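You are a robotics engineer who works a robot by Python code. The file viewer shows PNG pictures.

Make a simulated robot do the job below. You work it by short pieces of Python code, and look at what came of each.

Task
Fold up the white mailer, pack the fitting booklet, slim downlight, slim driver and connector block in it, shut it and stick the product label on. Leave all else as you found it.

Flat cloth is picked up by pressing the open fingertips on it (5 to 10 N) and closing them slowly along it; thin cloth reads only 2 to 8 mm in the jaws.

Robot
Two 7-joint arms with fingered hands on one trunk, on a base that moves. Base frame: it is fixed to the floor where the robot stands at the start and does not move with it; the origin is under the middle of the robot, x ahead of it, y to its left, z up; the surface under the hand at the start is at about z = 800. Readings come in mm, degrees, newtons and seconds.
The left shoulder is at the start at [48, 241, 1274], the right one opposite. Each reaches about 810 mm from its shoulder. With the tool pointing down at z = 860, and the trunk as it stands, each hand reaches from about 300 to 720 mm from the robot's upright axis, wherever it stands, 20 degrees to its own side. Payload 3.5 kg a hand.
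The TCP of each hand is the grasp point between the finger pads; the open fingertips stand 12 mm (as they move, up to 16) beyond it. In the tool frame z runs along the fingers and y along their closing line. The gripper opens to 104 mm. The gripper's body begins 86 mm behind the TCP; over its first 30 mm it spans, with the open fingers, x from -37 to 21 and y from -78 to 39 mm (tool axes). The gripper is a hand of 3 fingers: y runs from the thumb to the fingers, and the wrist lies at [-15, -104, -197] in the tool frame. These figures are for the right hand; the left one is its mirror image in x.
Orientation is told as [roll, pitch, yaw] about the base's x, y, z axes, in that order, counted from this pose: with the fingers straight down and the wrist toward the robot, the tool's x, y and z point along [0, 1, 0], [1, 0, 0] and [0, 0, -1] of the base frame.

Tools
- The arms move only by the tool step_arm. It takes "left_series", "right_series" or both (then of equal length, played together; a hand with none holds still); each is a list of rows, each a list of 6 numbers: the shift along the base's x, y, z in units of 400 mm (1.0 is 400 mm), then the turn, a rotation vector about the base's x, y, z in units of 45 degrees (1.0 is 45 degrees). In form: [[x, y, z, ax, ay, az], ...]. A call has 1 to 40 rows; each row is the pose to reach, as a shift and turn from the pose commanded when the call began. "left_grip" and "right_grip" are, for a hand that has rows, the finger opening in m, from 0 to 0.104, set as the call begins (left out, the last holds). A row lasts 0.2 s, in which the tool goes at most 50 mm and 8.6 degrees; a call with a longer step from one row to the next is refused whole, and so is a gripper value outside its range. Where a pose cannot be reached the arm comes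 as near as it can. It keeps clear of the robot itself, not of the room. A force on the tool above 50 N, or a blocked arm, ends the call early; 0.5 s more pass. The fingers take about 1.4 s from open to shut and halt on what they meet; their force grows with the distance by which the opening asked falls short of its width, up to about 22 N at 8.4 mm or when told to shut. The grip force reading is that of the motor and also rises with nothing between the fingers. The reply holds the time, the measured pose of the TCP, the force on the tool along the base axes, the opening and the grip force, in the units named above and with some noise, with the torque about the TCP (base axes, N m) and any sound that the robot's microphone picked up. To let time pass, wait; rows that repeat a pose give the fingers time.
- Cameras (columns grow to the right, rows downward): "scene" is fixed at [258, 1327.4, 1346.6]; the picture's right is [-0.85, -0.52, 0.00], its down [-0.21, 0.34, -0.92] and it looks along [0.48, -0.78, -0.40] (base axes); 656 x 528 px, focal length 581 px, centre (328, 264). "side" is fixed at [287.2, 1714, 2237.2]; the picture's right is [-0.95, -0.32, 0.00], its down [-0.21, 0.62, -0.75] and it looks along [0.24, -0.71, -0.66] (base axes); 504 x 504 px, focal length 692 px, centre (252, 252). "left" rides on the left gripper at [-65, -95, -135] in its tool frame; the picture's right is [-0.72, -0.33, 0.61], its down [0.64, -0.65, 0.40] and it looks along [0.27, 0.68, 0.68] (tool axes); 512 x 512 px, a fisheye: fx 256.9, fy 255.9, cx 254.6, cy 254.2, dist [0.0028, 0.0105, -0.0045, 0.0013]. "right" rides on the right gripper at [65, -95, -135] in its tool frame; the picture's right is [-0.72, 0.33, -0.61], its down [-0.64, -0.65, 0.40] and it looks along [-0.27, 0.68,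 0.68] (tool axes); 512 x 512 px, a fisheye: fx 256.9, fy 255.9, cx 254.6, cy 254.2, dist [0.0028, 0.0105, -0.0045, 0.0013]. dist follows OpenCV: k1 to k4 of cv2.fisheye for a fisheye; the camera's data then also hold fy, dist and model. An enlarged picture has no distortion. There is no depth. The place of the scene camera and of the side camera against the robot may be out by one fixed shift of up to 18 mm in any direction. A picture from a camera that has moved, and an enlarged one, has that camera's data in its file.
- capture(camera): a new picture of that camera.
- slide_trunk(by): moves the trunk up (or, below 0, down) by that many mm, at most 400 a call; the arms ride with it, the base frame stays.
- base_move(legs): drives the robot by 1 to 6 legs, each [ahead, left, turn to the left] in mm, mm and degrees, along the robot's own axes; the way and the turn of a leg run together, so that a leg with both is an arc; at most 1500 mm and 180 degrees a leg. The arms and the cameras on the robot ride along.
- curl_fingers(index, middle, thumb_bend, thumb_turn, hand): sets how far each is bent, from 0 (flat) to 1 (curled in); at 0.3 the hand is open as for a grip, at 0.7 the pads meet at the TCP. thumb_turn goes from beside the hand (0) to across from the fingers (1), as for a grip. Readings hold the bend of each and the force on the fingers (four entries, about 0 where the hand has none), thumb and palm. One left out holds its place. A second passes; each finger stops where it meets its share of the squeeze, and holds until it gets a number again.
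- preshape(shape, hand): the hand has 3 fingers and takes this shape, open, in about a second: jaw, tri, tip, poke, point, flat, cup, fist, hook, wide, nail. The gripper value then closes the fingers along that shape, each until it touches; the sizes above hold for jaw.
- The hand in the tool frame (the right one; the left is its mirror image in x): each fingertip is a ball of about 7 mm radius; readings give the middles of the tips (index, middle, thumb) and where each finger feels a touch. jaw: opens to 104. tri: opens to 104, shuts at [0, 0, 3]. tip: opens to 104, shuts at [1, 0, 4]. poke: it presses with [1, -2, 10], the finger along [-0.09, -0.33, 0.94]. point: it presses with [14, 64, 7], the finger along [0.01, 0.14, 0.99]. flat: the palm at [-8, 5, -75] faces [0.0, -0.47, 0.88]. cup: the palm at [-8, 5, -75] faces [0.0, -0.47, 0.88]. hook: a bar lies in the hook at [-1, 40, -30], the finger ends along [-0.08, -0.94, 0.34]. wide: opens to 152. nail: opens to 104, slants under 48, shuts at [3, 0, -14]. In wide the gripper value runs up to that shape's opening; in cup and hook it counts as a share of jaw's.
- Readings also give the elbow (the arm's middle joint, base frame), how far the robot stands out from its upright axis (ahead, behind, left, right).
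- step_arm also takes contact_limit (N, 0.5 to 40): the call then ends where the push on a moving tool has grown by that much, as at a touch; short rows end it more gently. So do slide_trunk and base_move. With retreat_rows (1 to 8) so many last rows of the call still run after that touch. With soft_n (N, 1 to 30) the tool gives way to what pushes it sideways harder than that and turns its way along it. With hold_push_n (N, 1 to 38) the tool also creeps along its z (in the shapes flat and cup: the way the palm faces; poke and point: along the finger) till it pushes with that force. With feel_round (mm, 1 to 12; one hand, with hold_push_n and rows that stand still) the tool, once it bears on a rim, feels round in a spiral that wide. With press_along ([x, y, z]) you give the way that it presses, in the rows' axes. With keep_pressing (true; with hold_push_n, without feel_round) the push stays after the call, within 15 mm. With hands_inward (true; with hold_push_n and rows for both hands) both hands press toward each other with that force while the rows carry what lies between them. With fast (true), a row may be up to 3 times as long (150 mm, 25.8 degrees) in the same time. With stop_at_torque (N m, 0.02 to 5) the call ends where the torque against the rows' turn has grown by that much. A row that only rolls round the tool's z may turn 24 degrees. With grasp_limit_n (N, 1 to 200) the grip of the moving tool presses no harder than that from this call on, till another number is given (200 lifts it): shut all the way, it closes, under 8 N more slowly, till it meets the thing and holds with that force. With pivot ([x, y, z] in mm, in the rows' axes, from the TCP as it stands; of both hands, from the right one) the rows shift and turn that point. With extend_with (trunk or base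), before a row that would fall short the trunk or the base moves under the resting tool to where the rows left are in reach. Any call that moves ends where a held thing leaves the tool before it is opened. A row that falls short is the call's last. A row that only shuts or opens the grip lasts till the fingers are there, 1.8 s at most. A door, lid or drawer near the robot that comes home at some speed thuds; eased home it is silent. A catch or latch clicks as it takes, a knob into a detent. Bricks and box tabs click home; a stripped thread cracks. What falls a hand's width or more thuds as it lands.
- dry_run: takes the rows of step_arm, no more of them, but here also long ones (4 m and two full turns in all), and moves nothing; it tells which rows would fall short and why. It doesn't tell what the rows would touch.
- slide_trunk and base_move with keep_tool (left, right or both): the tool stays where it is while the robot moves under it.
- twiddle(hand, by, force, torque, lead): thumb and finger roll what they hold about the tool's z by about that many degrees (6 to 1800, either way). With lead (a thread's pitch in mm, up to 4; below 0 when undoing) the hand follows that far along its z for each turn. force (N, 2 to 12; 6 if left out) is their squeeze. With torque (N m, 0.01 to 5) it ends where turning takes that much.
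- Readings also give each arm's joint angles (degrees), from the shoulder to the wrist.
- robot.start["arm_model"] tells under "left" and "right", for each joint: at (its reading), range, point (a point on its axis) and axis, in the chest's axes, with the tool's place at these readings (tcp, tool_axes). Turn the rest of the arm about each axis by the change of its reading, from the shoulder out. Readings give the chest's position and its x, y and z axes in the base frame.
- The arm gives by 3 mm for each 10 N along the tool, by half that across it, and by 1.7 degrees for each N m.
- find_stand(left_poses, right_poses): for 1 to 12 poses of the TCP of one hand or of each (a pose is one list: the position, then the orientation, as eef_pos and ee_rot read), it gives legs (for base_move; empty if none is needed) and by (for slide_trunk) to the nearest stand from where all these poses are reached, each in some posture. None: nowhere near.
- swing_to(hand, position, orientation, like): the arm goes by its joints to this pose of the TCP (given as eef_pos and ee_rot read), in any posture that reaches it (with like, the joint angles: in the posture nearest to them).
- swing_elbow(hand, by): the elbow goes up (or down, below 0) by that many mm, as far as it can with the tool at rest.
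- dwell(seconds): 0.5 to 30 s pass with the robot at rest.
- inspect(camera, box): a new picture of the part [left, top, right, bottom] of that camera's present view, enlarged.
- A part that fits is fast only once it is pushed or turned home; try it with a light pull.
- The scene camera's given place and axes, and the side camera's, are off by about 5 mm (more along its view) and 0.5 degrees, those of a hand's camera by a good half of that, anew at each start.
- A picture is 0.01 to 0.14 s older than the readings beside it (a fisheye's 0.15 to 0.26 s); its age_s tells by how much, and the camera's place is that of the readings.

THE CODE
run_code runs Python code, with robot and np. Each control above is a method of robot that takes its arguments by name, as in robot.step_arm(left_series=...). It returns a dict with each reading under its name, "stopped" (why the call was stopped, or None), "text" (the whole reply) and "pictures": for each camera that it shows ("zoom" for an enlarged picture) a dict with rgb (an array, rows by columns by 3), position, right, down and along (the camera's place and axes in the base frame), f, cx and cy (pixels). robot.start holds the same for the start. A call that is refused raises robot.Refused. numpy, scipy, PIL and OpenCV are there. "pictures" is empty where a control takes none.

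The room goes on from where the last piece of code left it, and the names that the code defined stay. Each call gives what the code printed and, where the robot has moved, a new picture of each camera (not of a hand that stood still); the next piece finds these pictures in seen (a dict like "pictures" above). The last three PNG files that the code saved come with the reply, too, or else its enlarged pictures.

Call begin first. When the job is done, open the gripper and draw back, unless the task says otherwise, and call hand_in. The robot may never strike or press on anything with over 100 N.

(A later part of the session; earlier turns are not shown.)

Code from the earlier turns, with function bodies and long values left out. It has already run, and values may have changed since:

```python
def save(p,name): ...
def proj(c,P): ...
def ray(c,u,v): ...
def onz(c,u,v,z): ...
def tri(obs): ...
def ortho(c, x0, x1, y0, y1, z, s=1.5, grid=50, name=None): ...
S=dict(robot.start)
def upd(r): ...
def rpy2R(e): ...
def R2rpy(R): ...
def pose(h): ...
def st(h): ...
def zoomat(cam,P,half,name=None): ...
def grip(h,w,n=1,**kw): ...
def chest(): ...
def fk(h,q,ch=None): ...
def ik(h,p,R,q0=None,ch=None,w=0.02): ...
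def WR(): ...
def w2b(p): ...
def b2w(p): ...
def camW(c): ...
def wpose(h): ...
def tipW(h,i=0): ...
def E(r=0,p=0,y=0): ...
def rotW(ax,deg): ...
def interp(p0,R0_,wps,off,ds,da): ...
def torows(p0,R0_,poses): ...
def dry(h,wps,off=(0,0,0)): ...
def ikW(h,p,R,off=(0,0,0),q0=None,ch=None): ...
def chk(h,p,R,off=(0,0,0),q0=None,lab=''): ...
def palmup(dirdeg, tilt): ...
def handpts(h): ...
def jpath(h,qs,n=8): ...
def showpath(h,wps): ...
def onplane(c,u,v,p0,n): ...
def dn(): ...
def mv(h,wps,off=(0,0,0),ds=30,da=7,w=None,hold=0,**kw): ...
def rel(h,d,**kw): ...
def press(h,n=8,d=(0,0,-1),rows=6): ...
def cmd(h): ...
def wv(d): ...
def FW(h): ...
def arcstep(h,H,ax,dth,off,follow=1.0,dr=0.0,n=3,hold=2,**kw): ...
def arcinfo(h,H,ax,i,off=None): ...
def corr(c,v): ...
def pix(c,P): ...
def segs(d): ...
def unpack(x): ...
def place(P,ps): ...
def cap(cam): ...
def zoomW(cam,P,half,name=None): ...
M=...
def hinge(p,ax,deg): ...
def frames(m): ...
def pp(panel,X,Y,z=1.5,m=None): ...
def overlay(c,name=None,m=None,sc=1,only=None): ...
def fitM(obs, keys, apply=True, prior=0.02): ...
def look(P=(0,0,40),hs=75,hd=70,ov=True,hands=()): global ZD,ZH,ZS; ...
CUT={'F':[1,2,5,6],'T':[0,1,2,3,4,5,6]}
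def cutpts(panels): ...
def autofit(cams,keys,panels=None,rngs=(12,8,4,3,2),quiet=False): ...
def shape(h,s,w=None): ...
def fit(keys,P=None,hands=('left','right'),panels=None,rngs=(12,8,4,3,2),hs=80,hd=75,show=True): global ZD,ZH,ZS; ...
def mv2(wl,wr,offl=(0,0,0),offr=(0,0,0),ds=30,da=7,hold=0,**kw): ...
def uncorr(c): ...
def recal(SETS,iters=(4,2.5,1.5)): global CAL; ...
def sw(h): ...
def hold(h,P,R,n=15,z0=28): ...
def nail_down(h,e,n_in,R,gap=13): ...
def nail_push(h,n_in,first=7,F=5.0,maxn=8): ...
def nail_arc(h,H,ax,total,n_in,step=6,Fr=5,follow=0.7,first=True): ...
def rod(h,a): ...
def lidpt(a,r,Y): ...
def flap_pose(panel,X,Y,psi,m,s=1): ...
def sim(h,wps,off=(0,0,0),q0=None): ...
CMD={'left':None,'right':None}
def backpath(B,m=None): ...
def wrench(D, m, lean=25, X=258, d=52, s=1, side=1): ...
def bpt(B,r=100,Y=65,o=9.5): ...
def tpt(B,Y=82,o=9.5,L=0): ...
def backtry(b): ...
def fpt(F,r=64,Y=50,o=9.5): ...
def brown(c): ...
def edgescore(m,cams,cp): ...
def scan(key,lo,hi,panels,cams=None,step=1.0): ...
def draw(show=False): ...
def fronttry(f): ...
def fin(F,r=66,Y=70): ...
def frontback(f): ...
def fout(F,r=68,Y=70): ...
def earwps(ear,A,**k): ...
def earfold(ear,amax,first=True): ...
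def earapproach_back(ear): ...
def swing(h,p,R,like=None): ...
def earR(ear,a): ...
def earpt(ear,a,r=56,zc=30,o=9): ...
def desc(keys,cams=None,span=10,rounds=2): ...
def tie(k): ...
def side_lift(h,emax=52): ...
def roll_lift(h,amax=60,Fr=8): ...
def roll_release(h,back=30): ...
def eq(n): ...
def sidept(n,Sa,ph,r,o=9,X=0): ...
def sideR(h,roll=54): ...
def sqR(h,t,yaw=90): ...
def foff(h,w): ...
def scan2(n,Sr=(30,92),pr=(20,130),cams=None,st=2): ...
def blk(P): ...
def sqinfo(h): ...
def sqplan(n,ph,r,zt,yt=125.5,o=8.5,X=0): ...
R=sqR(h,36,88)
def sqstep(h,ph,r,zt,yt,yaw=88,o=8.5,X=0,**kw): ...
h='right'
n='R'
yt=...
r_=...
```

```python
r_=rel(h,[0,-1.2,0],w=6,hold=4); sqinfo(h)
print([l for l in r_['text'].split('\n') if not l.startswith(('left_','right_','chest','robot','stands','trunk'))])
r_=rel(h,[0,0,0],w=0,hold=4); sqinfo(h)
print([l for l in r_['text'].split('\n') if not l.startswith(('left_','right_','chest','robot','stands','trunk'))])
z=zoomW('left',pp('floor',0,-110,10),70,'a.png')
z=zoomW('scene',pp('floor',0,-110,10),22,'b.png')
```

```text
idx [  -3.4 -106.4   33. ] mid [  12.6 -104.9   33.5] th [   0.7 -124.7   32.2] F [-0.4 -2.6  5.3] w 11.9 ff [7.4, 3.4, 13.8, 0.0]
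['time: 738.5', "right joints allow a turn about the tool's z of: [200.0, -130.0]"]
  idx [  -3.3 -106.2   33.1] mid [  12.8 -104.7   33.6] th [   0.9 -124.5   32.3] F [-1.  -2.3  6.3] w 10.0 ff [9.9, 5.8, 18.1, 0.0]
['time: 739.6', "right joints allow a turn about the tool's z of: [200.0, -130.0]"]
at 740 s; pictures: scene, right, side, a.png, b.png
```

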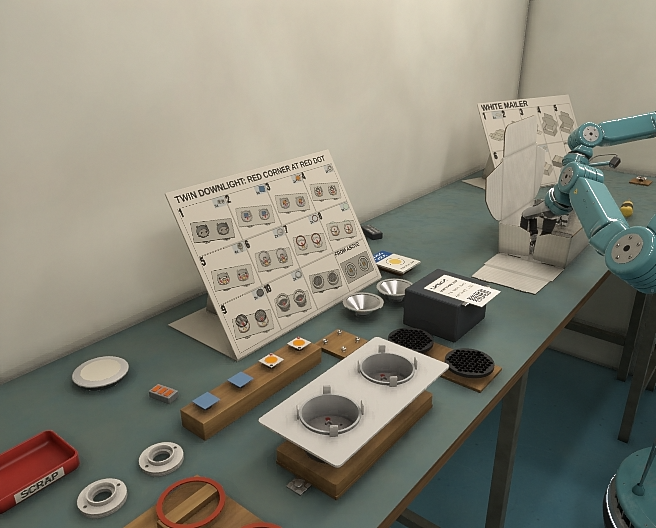

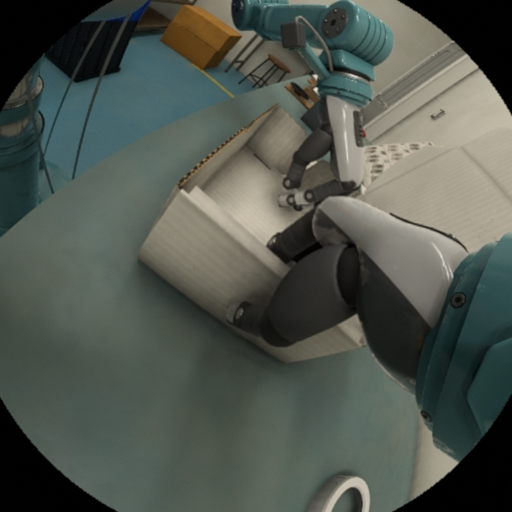

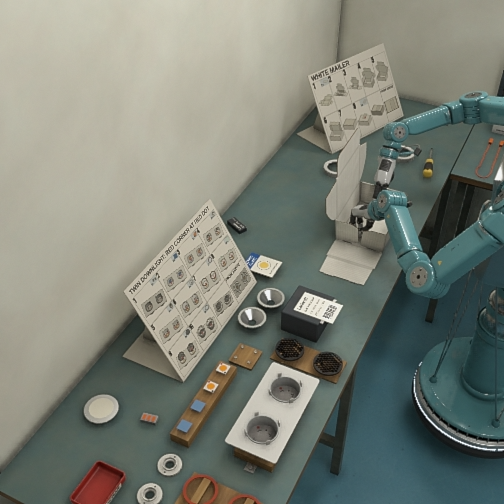

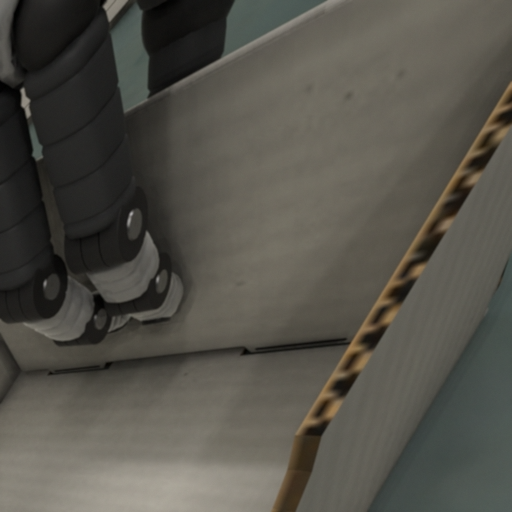

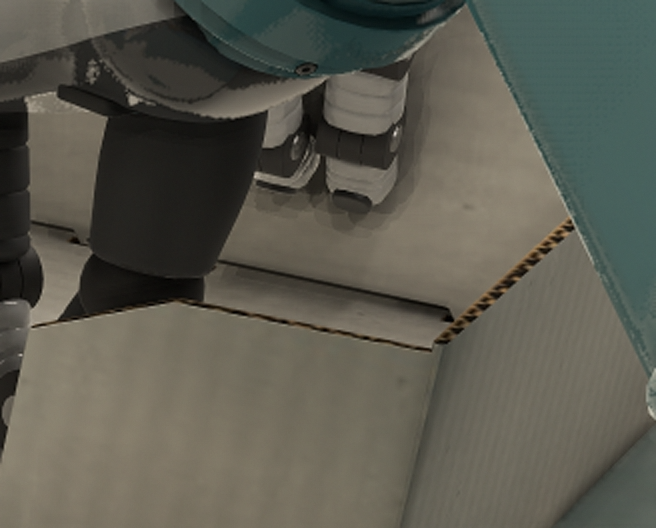

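```python
z1=zoomW('left',pp('floor',-35,-110,4),40)
z2=zoomW('left',pp('floor',40,-110,4),35)
z3=zoomW('right',pp('floor',-72,-114,70),45)
z4=zoomW('side',pp('floor',60,-114,45),42)
save(np.hstack([z1['rgb'],z2['rgb']]),'a.png'); save(z3,'b.png'); save(z4,'c.png')
```

```text
at 740 s; pictures: a.png, b.png, c.png
```

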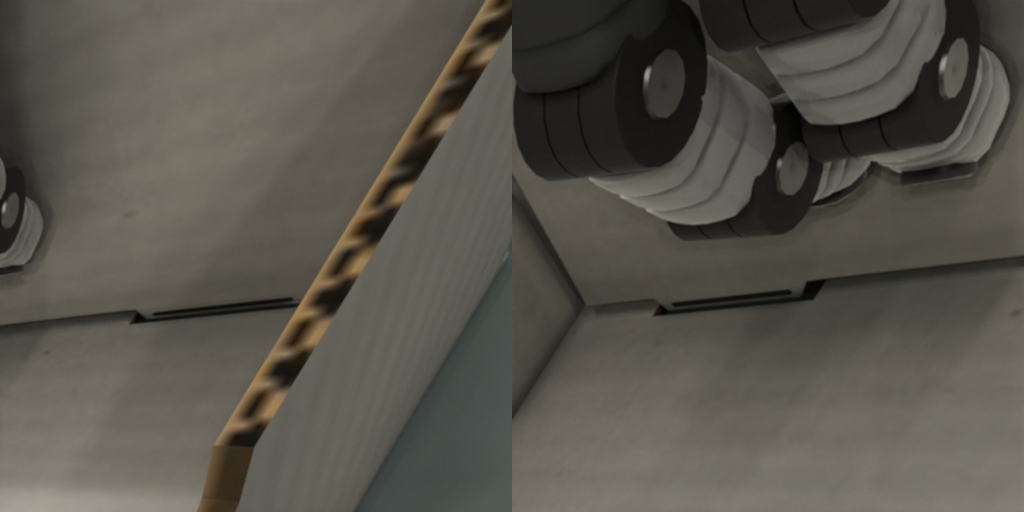

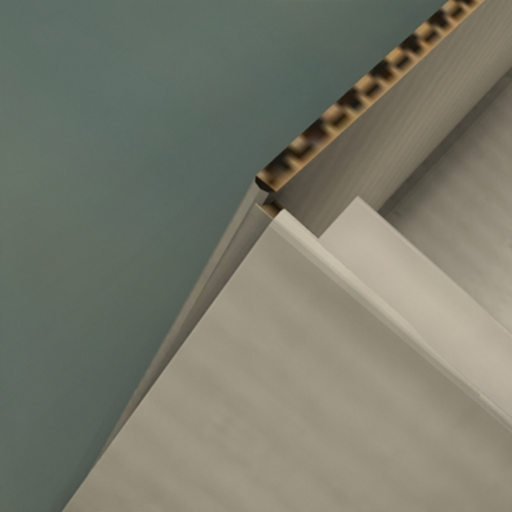

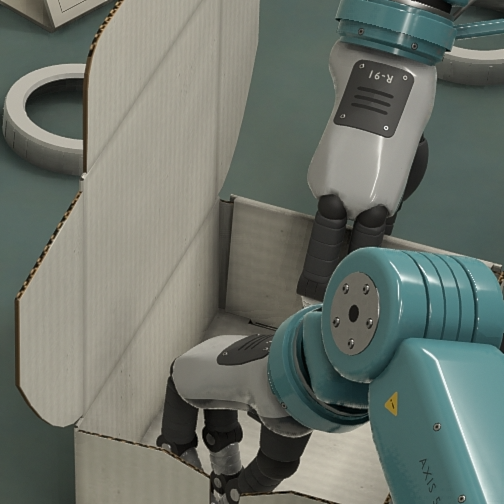

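```python
def extra(r): return [l for l in r['text'].split('\n') if not l.startswith(('left_','right_','chest','robot','stands','trunk','time','right joints','left joints'))]
for d in([0,0,-1.5],[0,0,-1.5],[0,-1,0]):
    r_=rel(h,d,hold=3); sqinfo(h); print(extra(r_))
z1=zoomW('left',pp('floor',-35,-110,4),40)
z2=zoomW('left',pp('floor',40,-110,4),35)
save(np.hstack([z1['rgb'],z2['rgb']]),'a.png')
```

```text
idx [  -3.1 -106.2   32.6] mid [  13.5 -106.    32.7] th [   0.9 -124.3   32. ] F [-1.8 -4.   9.6] w 10.0 ff [10.0, 6.4, 20.0, 0.1]
[]
  idx [  -5.  -106.2   33. ] mid [  13.5 -106.    33.7] th [   1.4 -124.2   31.7] F [-0.9 -4.1 11.2] w 10.8 ff [10.4, 6.5, 20.8, 0.0]
[]
  idx [  -4.7 -106.7   32.2] mid [  13.5 -106.2   33.7] th [   1.4 -124.4   31.6] F [-1.3 -2.6 10.3] w 10.8 ff [11.1, 6.8, 19.7, 0.0]
[]
at 742 s; pictures: scene, side, a.png
```

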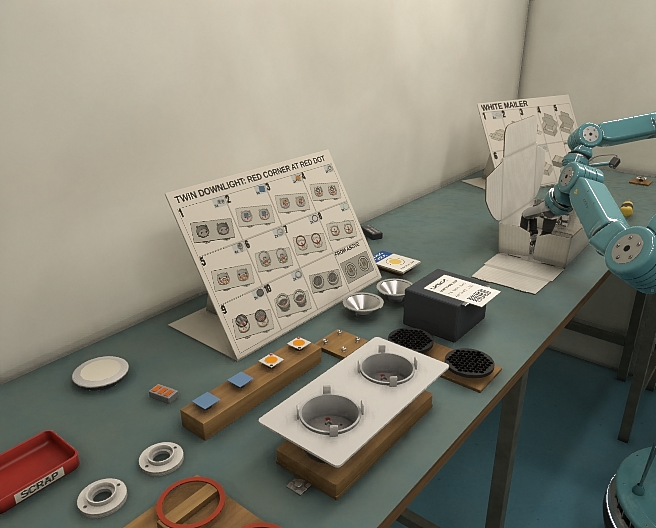

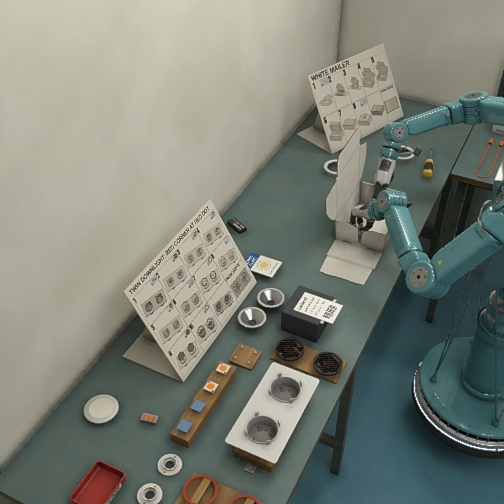

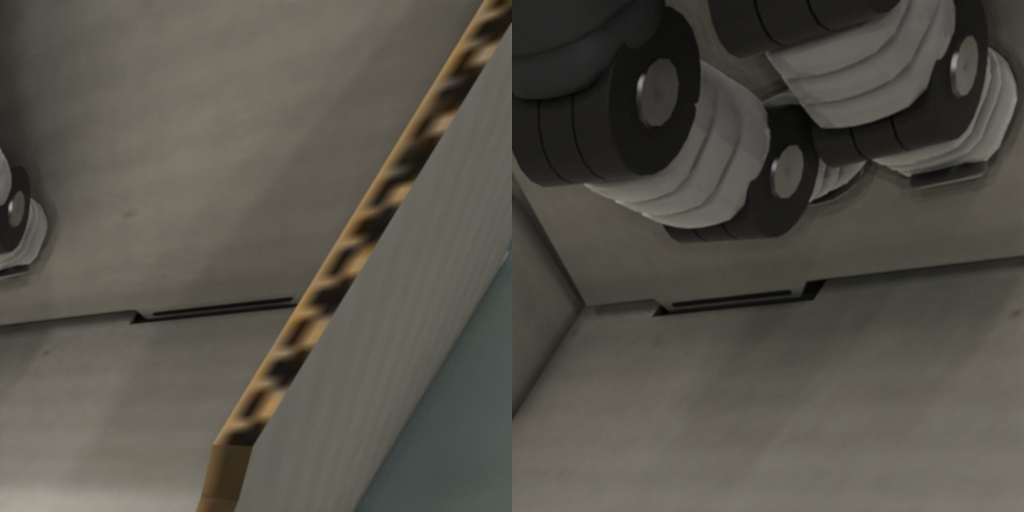

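```python
print([k for k in S if not k.startswith(('left_','right_'))])
r_=rel(h,[0,0,4],hold=2); sqinfo(h)
r_=sqstep(h,176,50,31,127.0); print(extra(r_))
r_=sqstep(h,168,49,31,127.0); print(extra(r_))
z1=zoomW('left',pp('floor',-35,-110,4),40)
z2=zoomW('left',pp('floor',40,-110,4),35)
save(np.hstack([z1['rgb'],z2['rgb']]),'a.png')
```

```text
['stopped', 'text', 'time', 'trunk travel left (down, up)', 'robot x, y, heading', 'stands out', 'chest position', 'chest axes', 'pictures', 'arm_model', "left joints allow a turn about the tool's z of", "right joints allow a turn about the tool's z of", 'left hand out of reach, approached as far as the arm can', 'stopped in row 6 (right hand)', 'stopped in row 11 (left hand)', 'stopped in row 12 (left hand)', 'stopped in row 9 (left hand)', 'stopped in row 7 (right hand)', 'stopped in row 8 (right hand)', 'stopped in row 11 (right hand)', 'stopped in row 8 (left hand)', 'stopped in row 7 (left hand)', 'stopped in row 5 (right hand)', 'stopped in row 6 (left hand)']
  idx [  -4.9 -105.6   33. ] mid [  12.2 -106.1   34.2] th [   1.1 -123.9   33. ] F [1.5 0.4 3.1] w 10.8 ff [11.5, 7.3, 17.6, 0.0]
176 tilt -2.1 w 13.5  idx [  -4.  -104.1   31.3] mid [  12.5 -103.4   33.3] th [   2.2 -126.6   34. ] F [ 1.1 -1.7  1.2] w 14.5 ff [0.5, 0.4, 2.9, 0.0]
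[]
168 tilt 4.1 w 20.1  idx [ -3.2 -98.5  34.2] mid [ 14.1 -97.6  35.7] th [   2.2 -124.8   33. ] F [ 0.1 -4.7  0.3] w 19.5 ff [0.9, 0.0, 5.2, 0.0]
[]
at 746 s; pictures: scene, right, side, a.png
```

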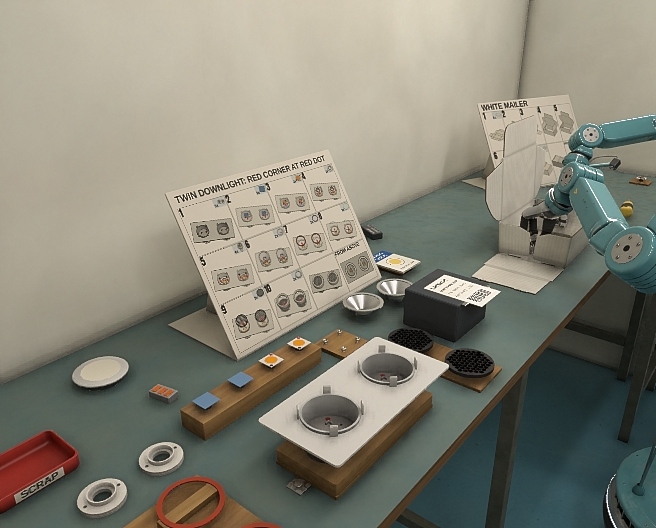

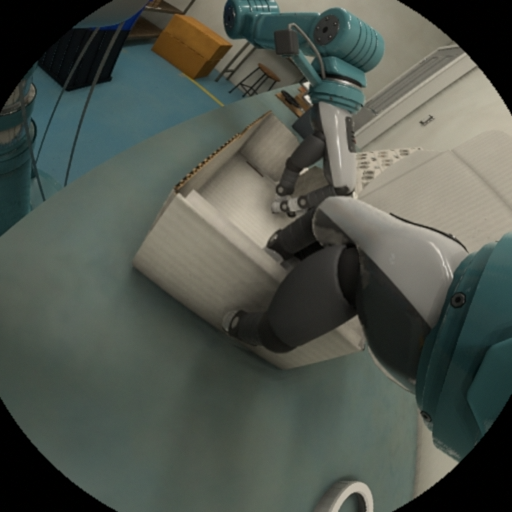

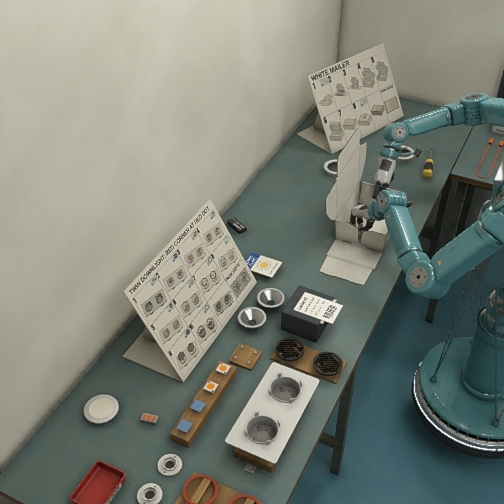

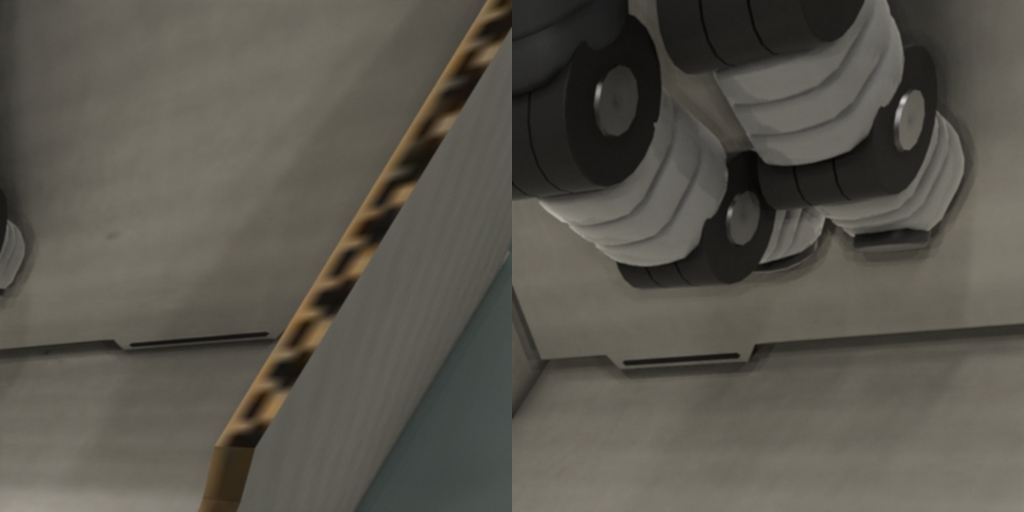

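```python
h='right'
r_=sqstep(h,178,50,29,127.8,X=4)
r_=rel(h,[0,0,0],w=0,hold=4); sqinfo(h)
RL=E(0,-28,-45)
Pp=pp('floor',-50,-114,92)
sim('left',[(wpose('left')[0]+[0,0,100],E(0,0,-22)),(Pp+[-10,10,30],RL),(Pp,RL)],(0,0,3))
import inspect as _i
```

```text
178 tilt 0.9 w 12.5  idx [  -1.  -104.2   31.4] mid [  16.6 -103.1   31. ] th [   4.9 -124.8   31.6] F [-3.2 -3.3  2.4] w 15.7 ff [2.2, 0.1, 5.1, 0.1]
  idx [  -0.7 -105.4   30.4] mid [  15.4 -103.6   31.6] th [   5.4 -123.9   32.5] F [-2.8 -3.6  2.1] w 11.5 ff [9.9, 4.0, 17.2, 0.1]
[-46.  60. 114.] [  0.   0. -22.] err 0.0 0.0 q [ 48.  18. -43. 112.  25. -93.  31.] elb [-277.  313.  176.] wr [-138.  113.  314.]
[-115. -110.  122.] [ -0. -28. -45.] err 0.0 0.0 q [ 36.  11. -59. 118.   5. -61.  28.] elb [-323.  271.  131.] wr [-236.   33.  250.]
[-105. -120.   92.] [ -0. -28. -45.] err 0.0 0.0 q [ 35.  10. -60. 112.   3. -55.  28.] elb [-329.  266.  127.] wr [-226.   23.  220.]
at 749 s; pictures: scene, right, side
```

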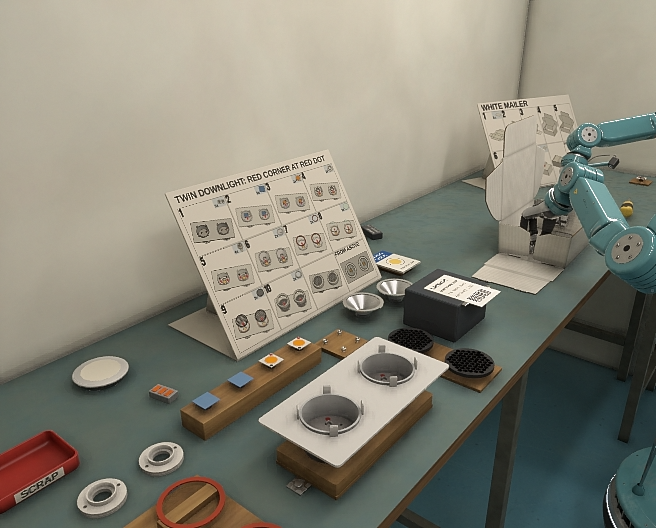

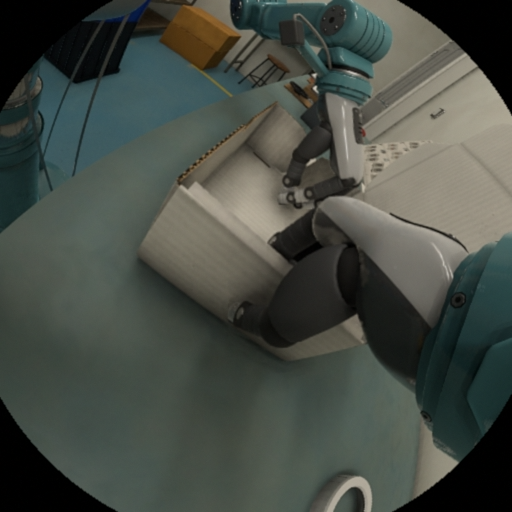

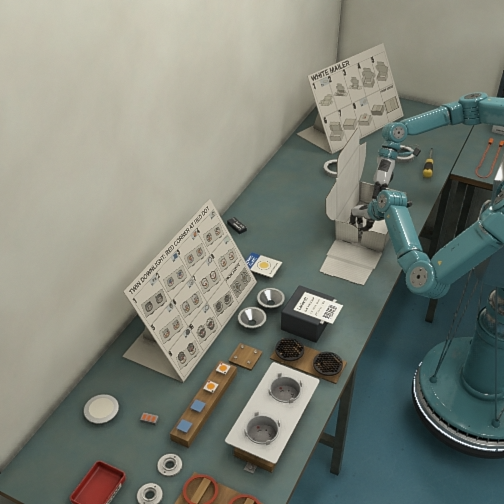

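```python
h='left'
rel('right',[-1,-1,0],hold=1); sqinfo('right')
p,R=wpose(h); CMD[h]=None
mv(h,[(p+[0,0,12],R)],ds=4); sqinfo('right')
mv(h,[([p[0]-10,p[1]-5,115],R),(Pp+[-12,15,25],RL),(Pp+[0,0,8],RL)],off=(0,0,3)); sw(h); sqinfo('right')
fit(['x','y','yaw'],P=(-55,-80,50),hs=60,hd=50,panels=['SL','bL','eFL','eBL','F'],rngs=(5,3,2))
```

```text
idx [  -0.9 -105.8   30.5] mid [  15.2 -104.    31.7] th [   5.2 -124.3   32.6] F [-2.1 -2.   1.9] w 11.4 ff [10.4, 4.2, 16.6, 0.0]
  idx [   1.2 -104.    30.1] mid [  16.7 -103.3   31.4] th [   7.2 -122.9   31.6] F [-0.4 -0.8  1.9] w 11.4 ff [10.8, 4.5, 16.1, 0.0]
left [-106.7, -117.8, 103.9] rpy [0.1, -27.9, -45.1] F [0.2, 0.4, 0.2] w 0.0 tips [[-109.1, -123.7, 101.9], [-98.0, -112.6, 102.0], [-105.5, -116.4, 102.2]] ff [0.0, 0.1, 0.1, 0.1] q [36, 9, -60, 113, 3, -57, 28] elb [-326.0, 265.0, 131.0]
  idx [-1.000e-01 -1.035e+02  2.990e+01] mid [  17.5 -103.1   31.1] th [   8.2 -121.8   31.4] F [-0.1 -0.5  2. ] w 11.2 ff [10.7, 5.0, 16.4, 0.1]
{'x': -57.5, 'y': -1.7, 'yaw': 1.5} [40, 33, 7, 11] med 0.37
at 753 s; pictures: scene, left, side, a.png, b.png, c.png
```

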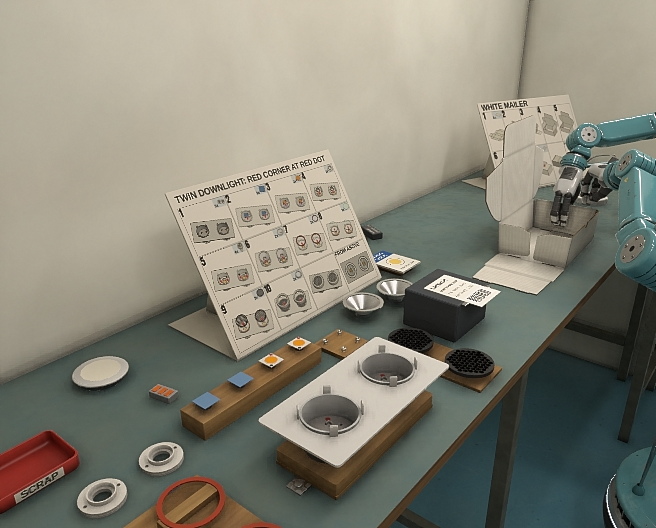

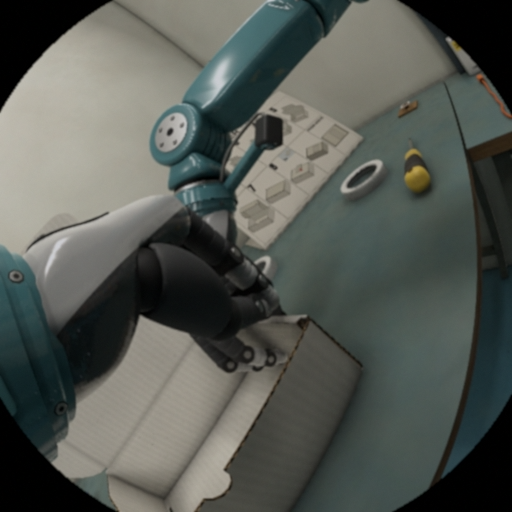

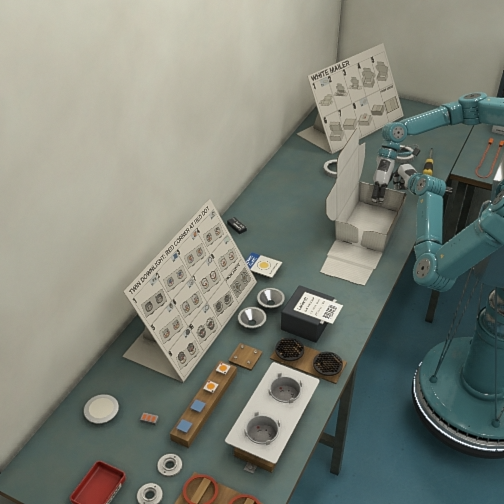

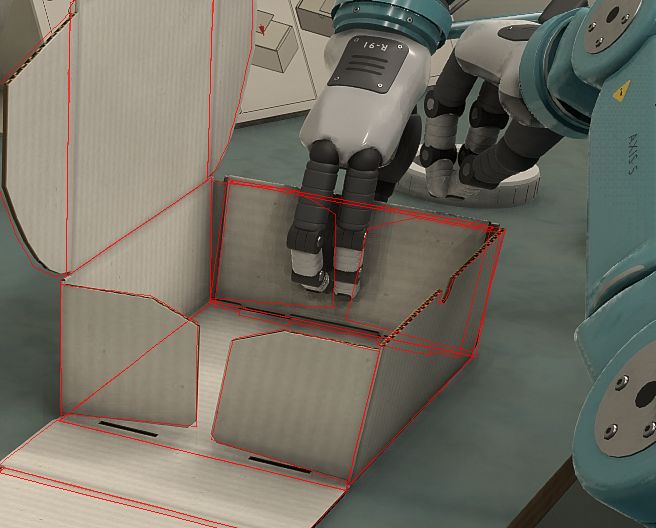

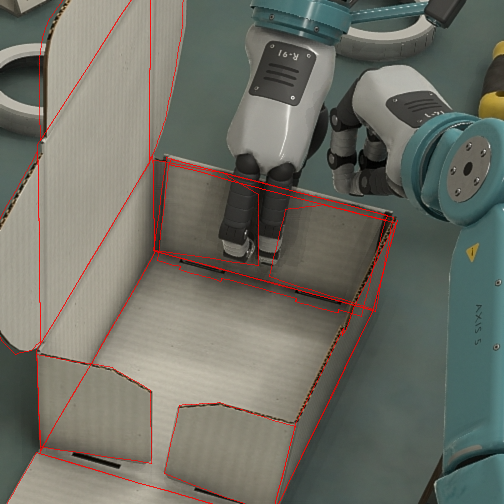

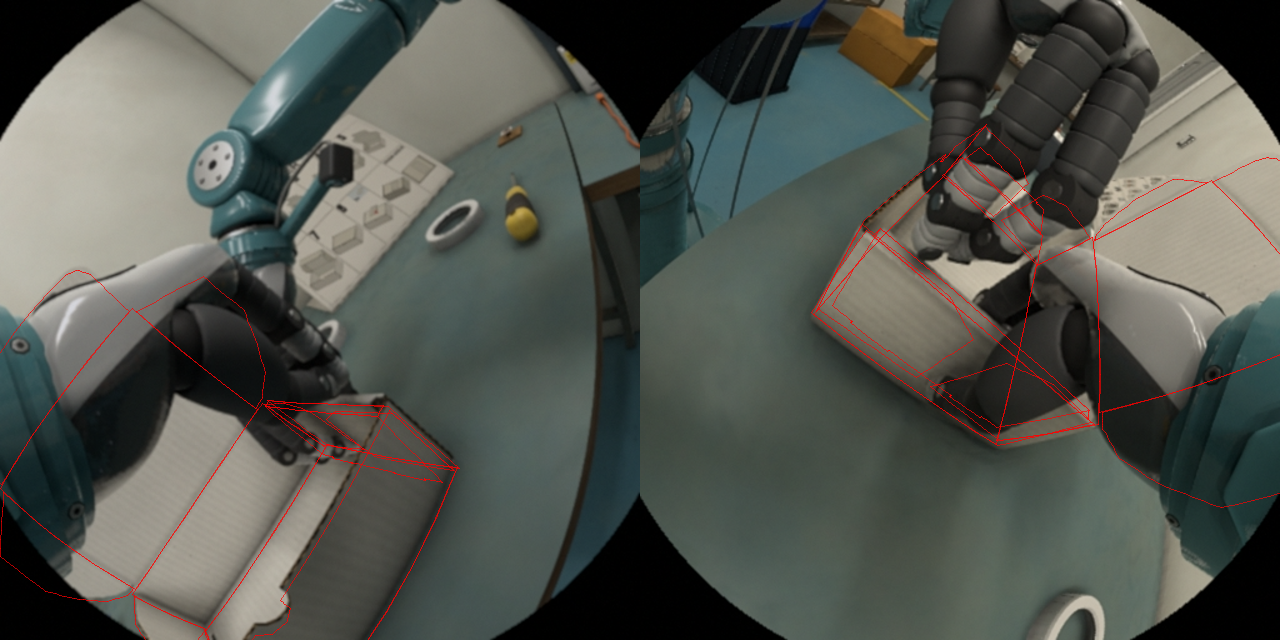

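```python
r_=rel('left',[0,0,-20],ds=2,contact_limit=2); print(extra(r_)); sw('left')
r_=press('left',8,rows=6); print(extra(r_)); sw('left')
r_=rel('right',[0,0,0],w=14,hold=4); print(extra(r_)); sqinfo('right'); sw('left')
z=zoomW('scene',pp('floor',0,-110,40),30,'a.png')
z=zoomW('right',pp('floor',-55,-114,80),60,'b.png')
```

```text
STOP: stopped in row 6 (left hand): the force on the tool changed by as much as was asked; the commanded pose now li
["stopped in row 6 (left hand): the force on the tool changed by as much as was asked; the commanded pose now lies on the row's line, as far along as the tool got"]
left [-106.3, -117.9, 93.8] rpy [-0.0, -27.8, -44.9] F [0.9, 0.1, 0.6] w 0.0 tips [[-108.6, -123.8, 91.8], [-97.6, -112.6, 91.8], [-105.0, -116.5, 92.1]] ff [0.0, 0.1, 0.0, 0.0] q [35, 10, -60, 112, 3, -56, 28] elb [-328.0, 265.0, 121.0]
[]
left [-105.8, -118.7, 93.1] rpy [0.2, -28.3, -45.0] F [0.1, 1.0, 7.8] w 0.0 tips [[-107.5, -125.8, 90.2], [-95.7, -113.1, 90.9], [-103.7, -117.3, 93.5]] ff [0.0, 0.0, 0.0, 0.0] q [34, 10, -60, 112, 2, -55, 28] elb [-331.0, 268.0, 121.0]
[]
  idx [  -1.7 -104.3   32.3] mid [  14.5 -103.7   31.2] th [   3.2 -128.9   32.6] F [ 0.2 -1.2 -0.8] w 13.9 ff [0.7, 0.1, 1.6, 0.1]
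left [-105.9, -119.0, 92.8] rpy [0.2, -28.3, -45.0] F [-0.1, 1.3, 7.9] w 0.0 tips [[-107.5, -126.1, 89.9], [-95.7, -113.5, 90.6], [-103.8, -117.6, 93.2]] ff [0.1, 0.0, 0.0, 0.0] q [34, 10, -60, 112, 2, -54, 28] elb [-331.0, 268.0, 121.0]
at 758 s; pictures: scene, left, side, a.png, b.png
```

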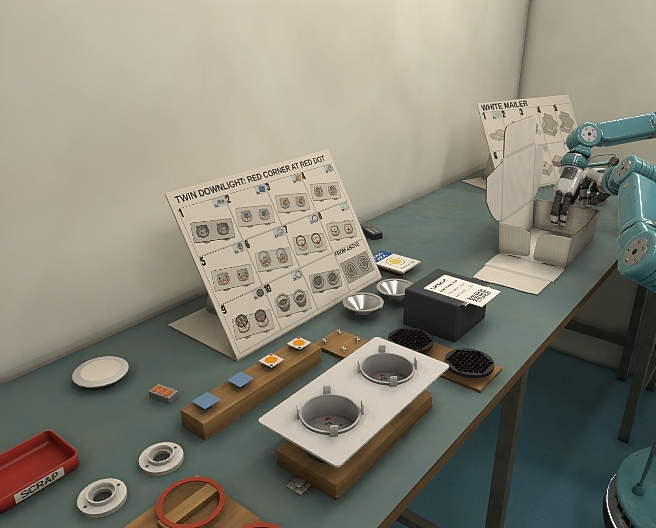

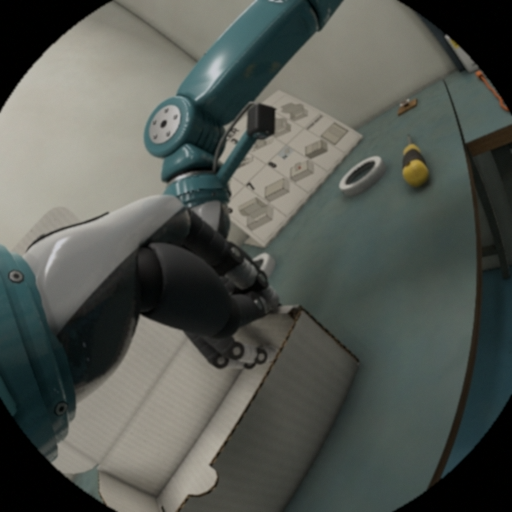

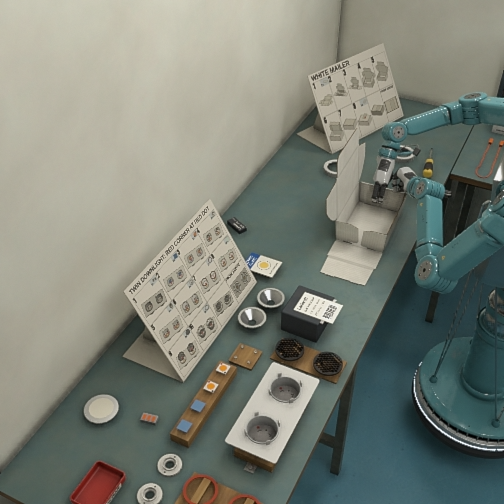

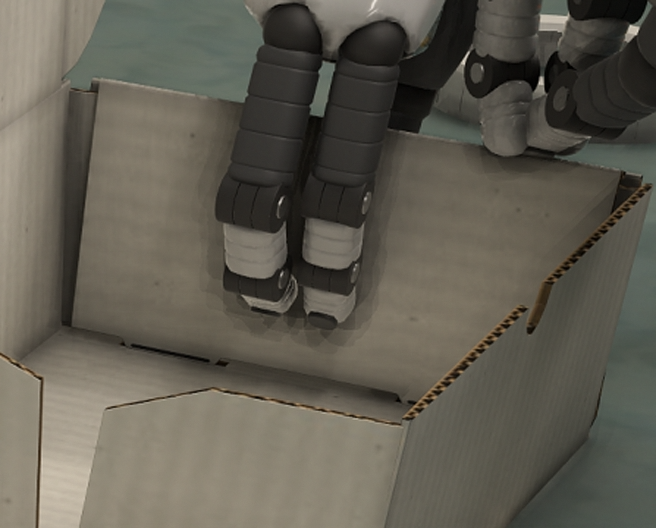

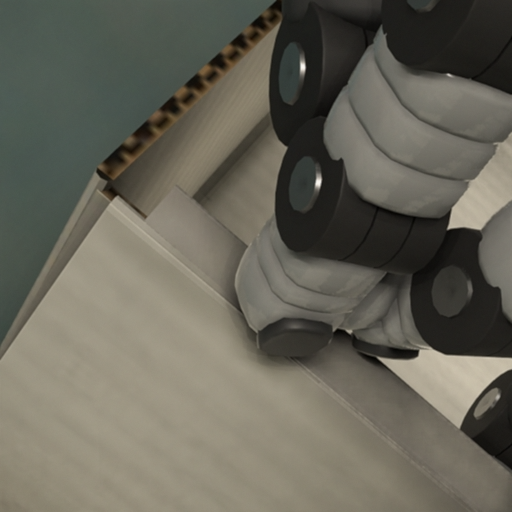

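```python
r_=press('left',13,rows=6); print(extra(r_)); sw('left')
r_=rel('right',[0,0,0],w=10.5,hold=4); print(extra(r_)); sqinfo('right'); sw('left')
r_=rel('right',[0,0,0],w=0,hold=4); print(extra(r_)); sqinfo('right'); sw('left')
z=zoomW('scene',pp('floor',0,-110,40),30,'a.png')
z=zoomW('right',pp('floor',-55,-114,80),60,'b.png')
z=zoomW('side',pp('floor',0,-110,40),42,'c.png')
```

```text
['stopped in row 4 (right hand): the held thing left the tool; the commanded pose is now the measured one']
left [-105.3, -119.6, 90.7] rpy [0.2, -28.8, -45.0] F [1.2, -0.0, 2.0] w 0.0 tips [[-107.0, -126.7, 87.9], [-94.5, -114.8, 88.5], [-103.2, -118.1, 91.1]] ff [0.0, 0.0, 0.0, 0.0] q [34, 10, -60, 112, 2, -54, 28] elb [-335.0, 267.0, 121.0]
[]
  idx [  -0.6 -106.3   31.3] mid [  16.1 -106.1   31.6] th [   3.6 -132.    32.1] F [-0.3  0.7 -1.5] w 8.9 ff [0.0, 0.8, 0.1, 0.0]
left [-105.3, -119.5, 90.7] rpy [0.2, -28.8, -45.0] F [0.1, -1.3, 2.2] w 0.0 tips [[-107.0, -126.6, 87.9], [-94.5, -114.7, 88.5], [-103.2, -118.0, 91.1]] ff [0.0, 0.1, 0.1, 0.0] q [34, 10, -60, 112, 2, -54, 28] elb [-335.0, 267.0, 121.0]
[]
  idx [  -3.9 -109.4   31.5] mid [  17.1 -107.1   32.6] th [   4.4 -127.4   31.7] F [2.9 0.4 0.5] w 4.2 ff [15.8, 6.0, 21.7, 0.0]
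left [-105.8, -119.3, 90.6] rpy [0.2, -28.7, -45.2] F [-1.8, 0.5, 2.4] w 0.0 tips [[-107.5, -126.4, 87.8], [-95.0, -114.6, 88.4], [-103.7, -117.9, 91.0]] ff [0.0, 0.1, 0.0, 0.0] q [34, 10, -60, 112, 2, -54, 28] elb [-335.0, 267.0, 121.0]
at 762 s; pictures: scene, right, side, a.png, b.png, c.png
```

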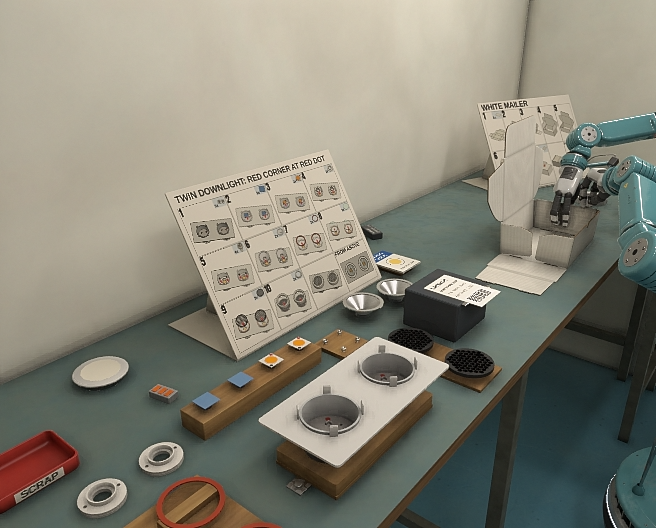

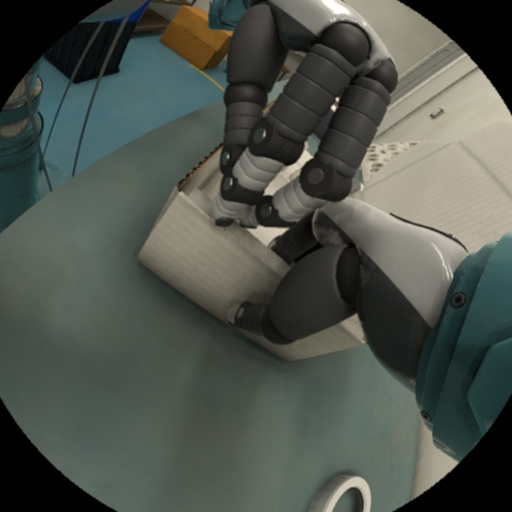

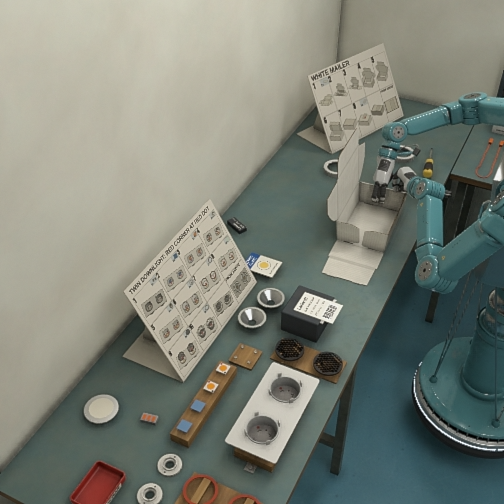

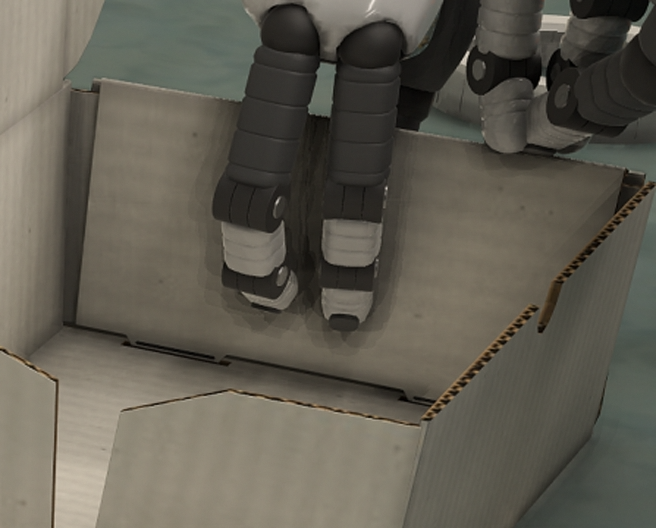

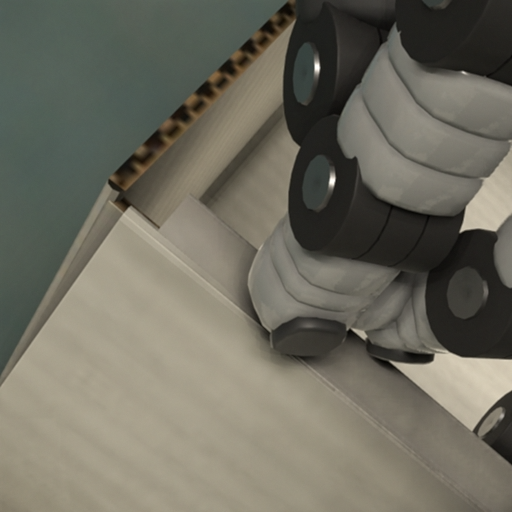

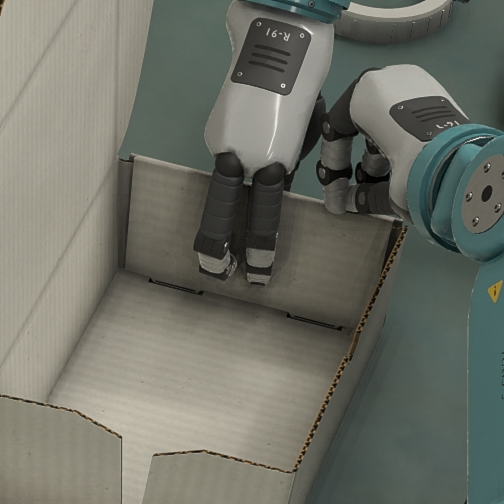

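```python
print(S['right_touch'],S['right_fingertips'],S['right_bend'],S['right_wrist_torque'])
M['yaw']+=3; M['x']-=5
fit(['x','y','yaw'],P=(-60,20,30),hs=75,hd=60,panels=['SL','bL','eFL','eBL','F'],rngs=(12,8,5,3,2))
desc(['F','B','L','eFL','eBL'],cams=[ZS,ZD],span=6); draw(True)
```

```text
[[10.4, 3.6, 3.6], [-11.8, 5.1, 3.1], [1.6, -5.2, 3.1]] [[10.0, 7.1, 3.8], [-10.9, 10.2, 2.7], [1.0, -10.6, 3.2]] [0.69, 0.69, 0.68, 1.0] [0.01, -0.07, -0.07]
{'x': -58.0, 'y': -3.8, 'yaw': 3.0} [73, 63, 7, 7] med 0.45
{'F': 86.0, 'B': 85.1, 'L': -1.0, 'eFL': 88.0, 'eBL': 93.0}
at 762 s; pictures: a.png, b.png, c.png
```

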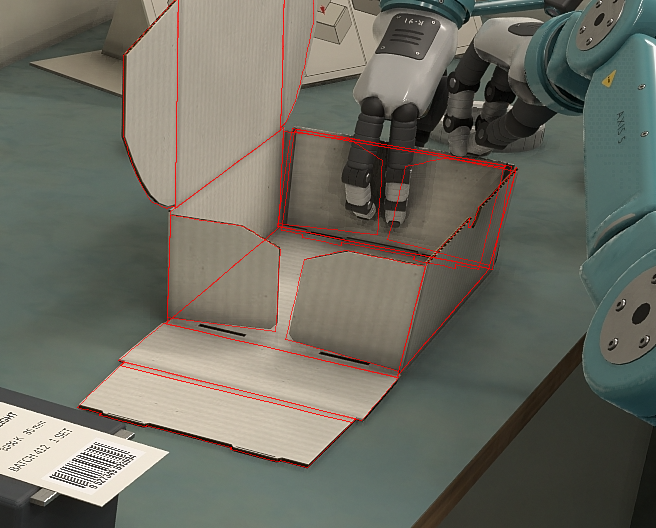

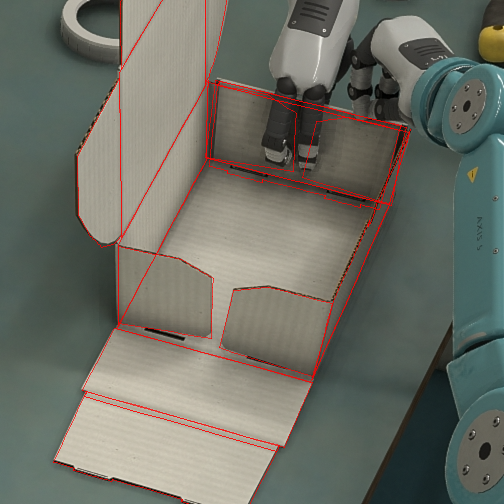

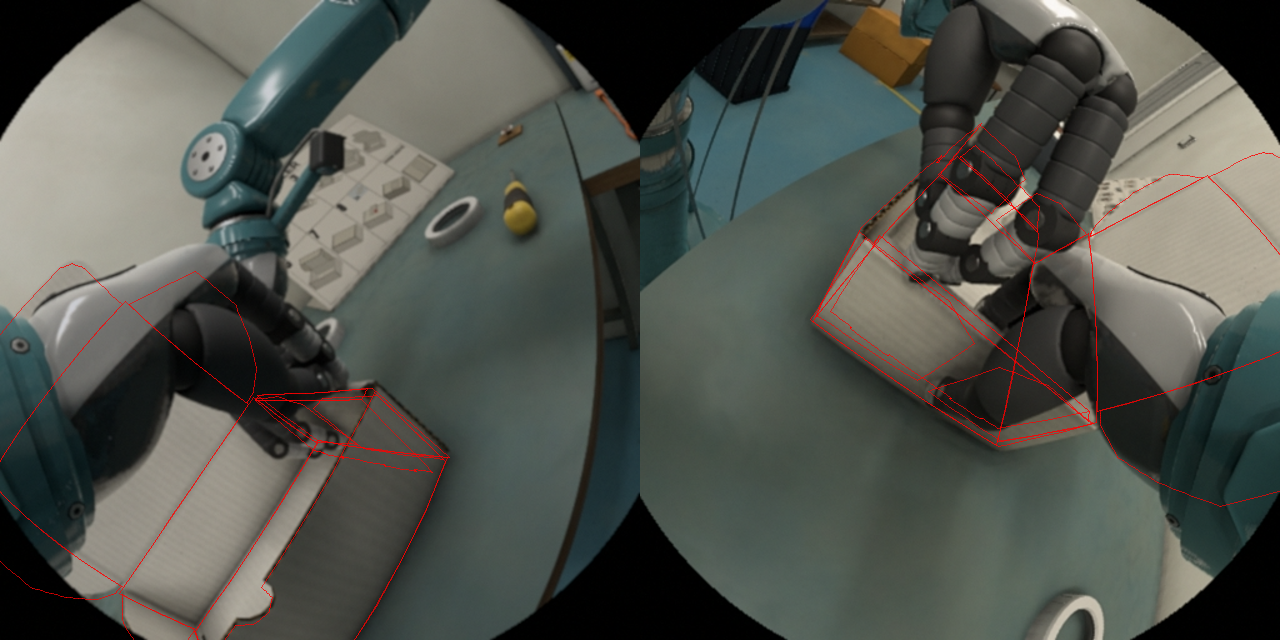

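```python
print(CUT['eFL'],CUT['eBL'],CUT['bL'],CUT['SL'],CUT['F'])
z=zoomW('scene',pp('floor',0,114,40),30,'a.png'); overlay(z,'b.png')
z=zoomW('side',pp('floor',68,-114,75),14,'c.png')
```

```text
[0, 1, 2, 3] [0, 1, 2, 3] [0, 3, 5, 7, 10] [0, 2] [1, 2, 5, 6]
at 762 s; pictures: a.png, b.png, c.png
```

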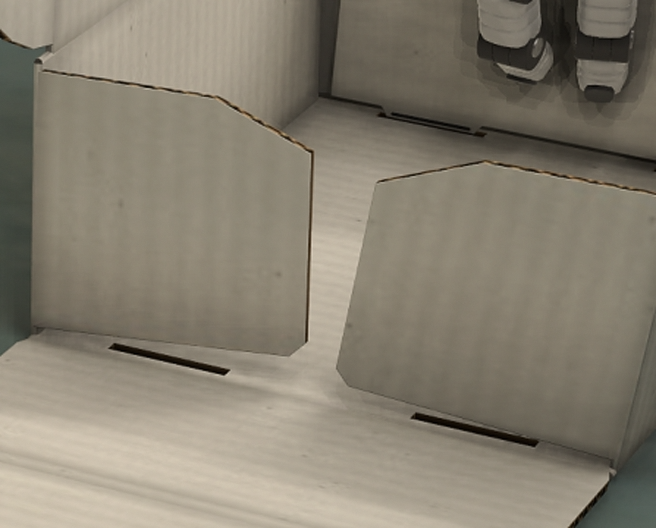

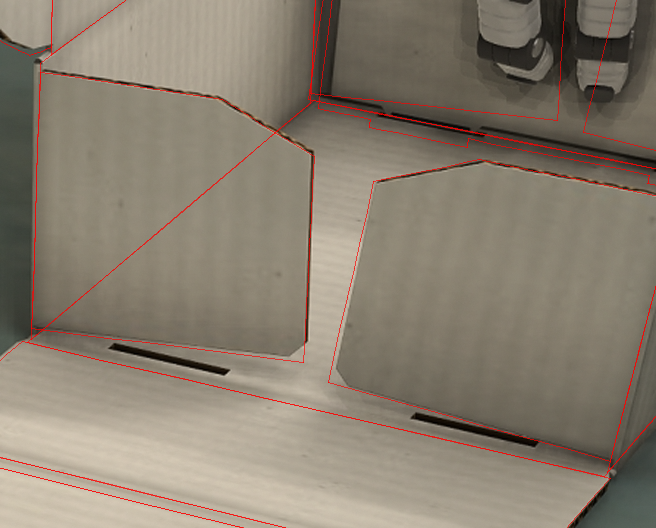

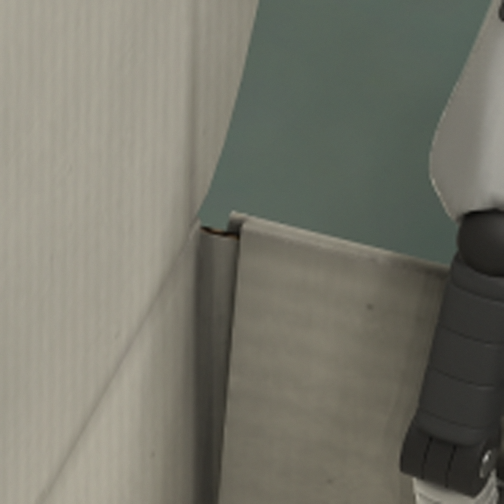

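```python
for k,v in list(globals().items()):
    if isinstance(v,dict) and 'eFL' in v and k not in('M','CUT'):
        print(k,{a:np.round(np.array(v[a]),1).tolist() for a in('eFL','eBL','bL','aL','SL') if a in v})
```

```text
POLY {'eFL': [[-79.0, 114.0], [-79.0, 186.0], [-136.0, 186.0], [-149.0, 162.0], [-151.5, 114.0]], 'eBL': [[79.0, 114.0], [79.0, 186.0], [136.0, 186.0], [149.0, 162.0], [151.5, 114.0]], 'bL': [[73.5, 201.0], [70.7, 277.0], [55.0, 277.0], [55.0, 279.5], [26.0, 279.5], [26.0, 277.0], [-26.0, 277.0], [-26.0, 279.5], [-55.0, 279.5], [-55.0, 277.0], [-70.7, 277.0], [-73.5, 201.0]], 'aL': [[73.5, 194.5], [73.5, 201.0], [-73.5, 201.0], [-73.5, 194.5]], 'SL': [[77.3, 117.0], [77.3, 194.5], [-77.3, 194.5], [-77.3, 117.0]]}
M0 {'eFL': 0.0, 'eBL': 0.0, 'bL': 0.0, 'aL': 0.0, 'SL': 0.0}
mm {'eFL': 0.0, 'eBL': 0.0, 'bL': 0.0, 'aL': 0.0, 'SL': 0.0}
at 762 s; pictures: none, as the robot has not moved
```

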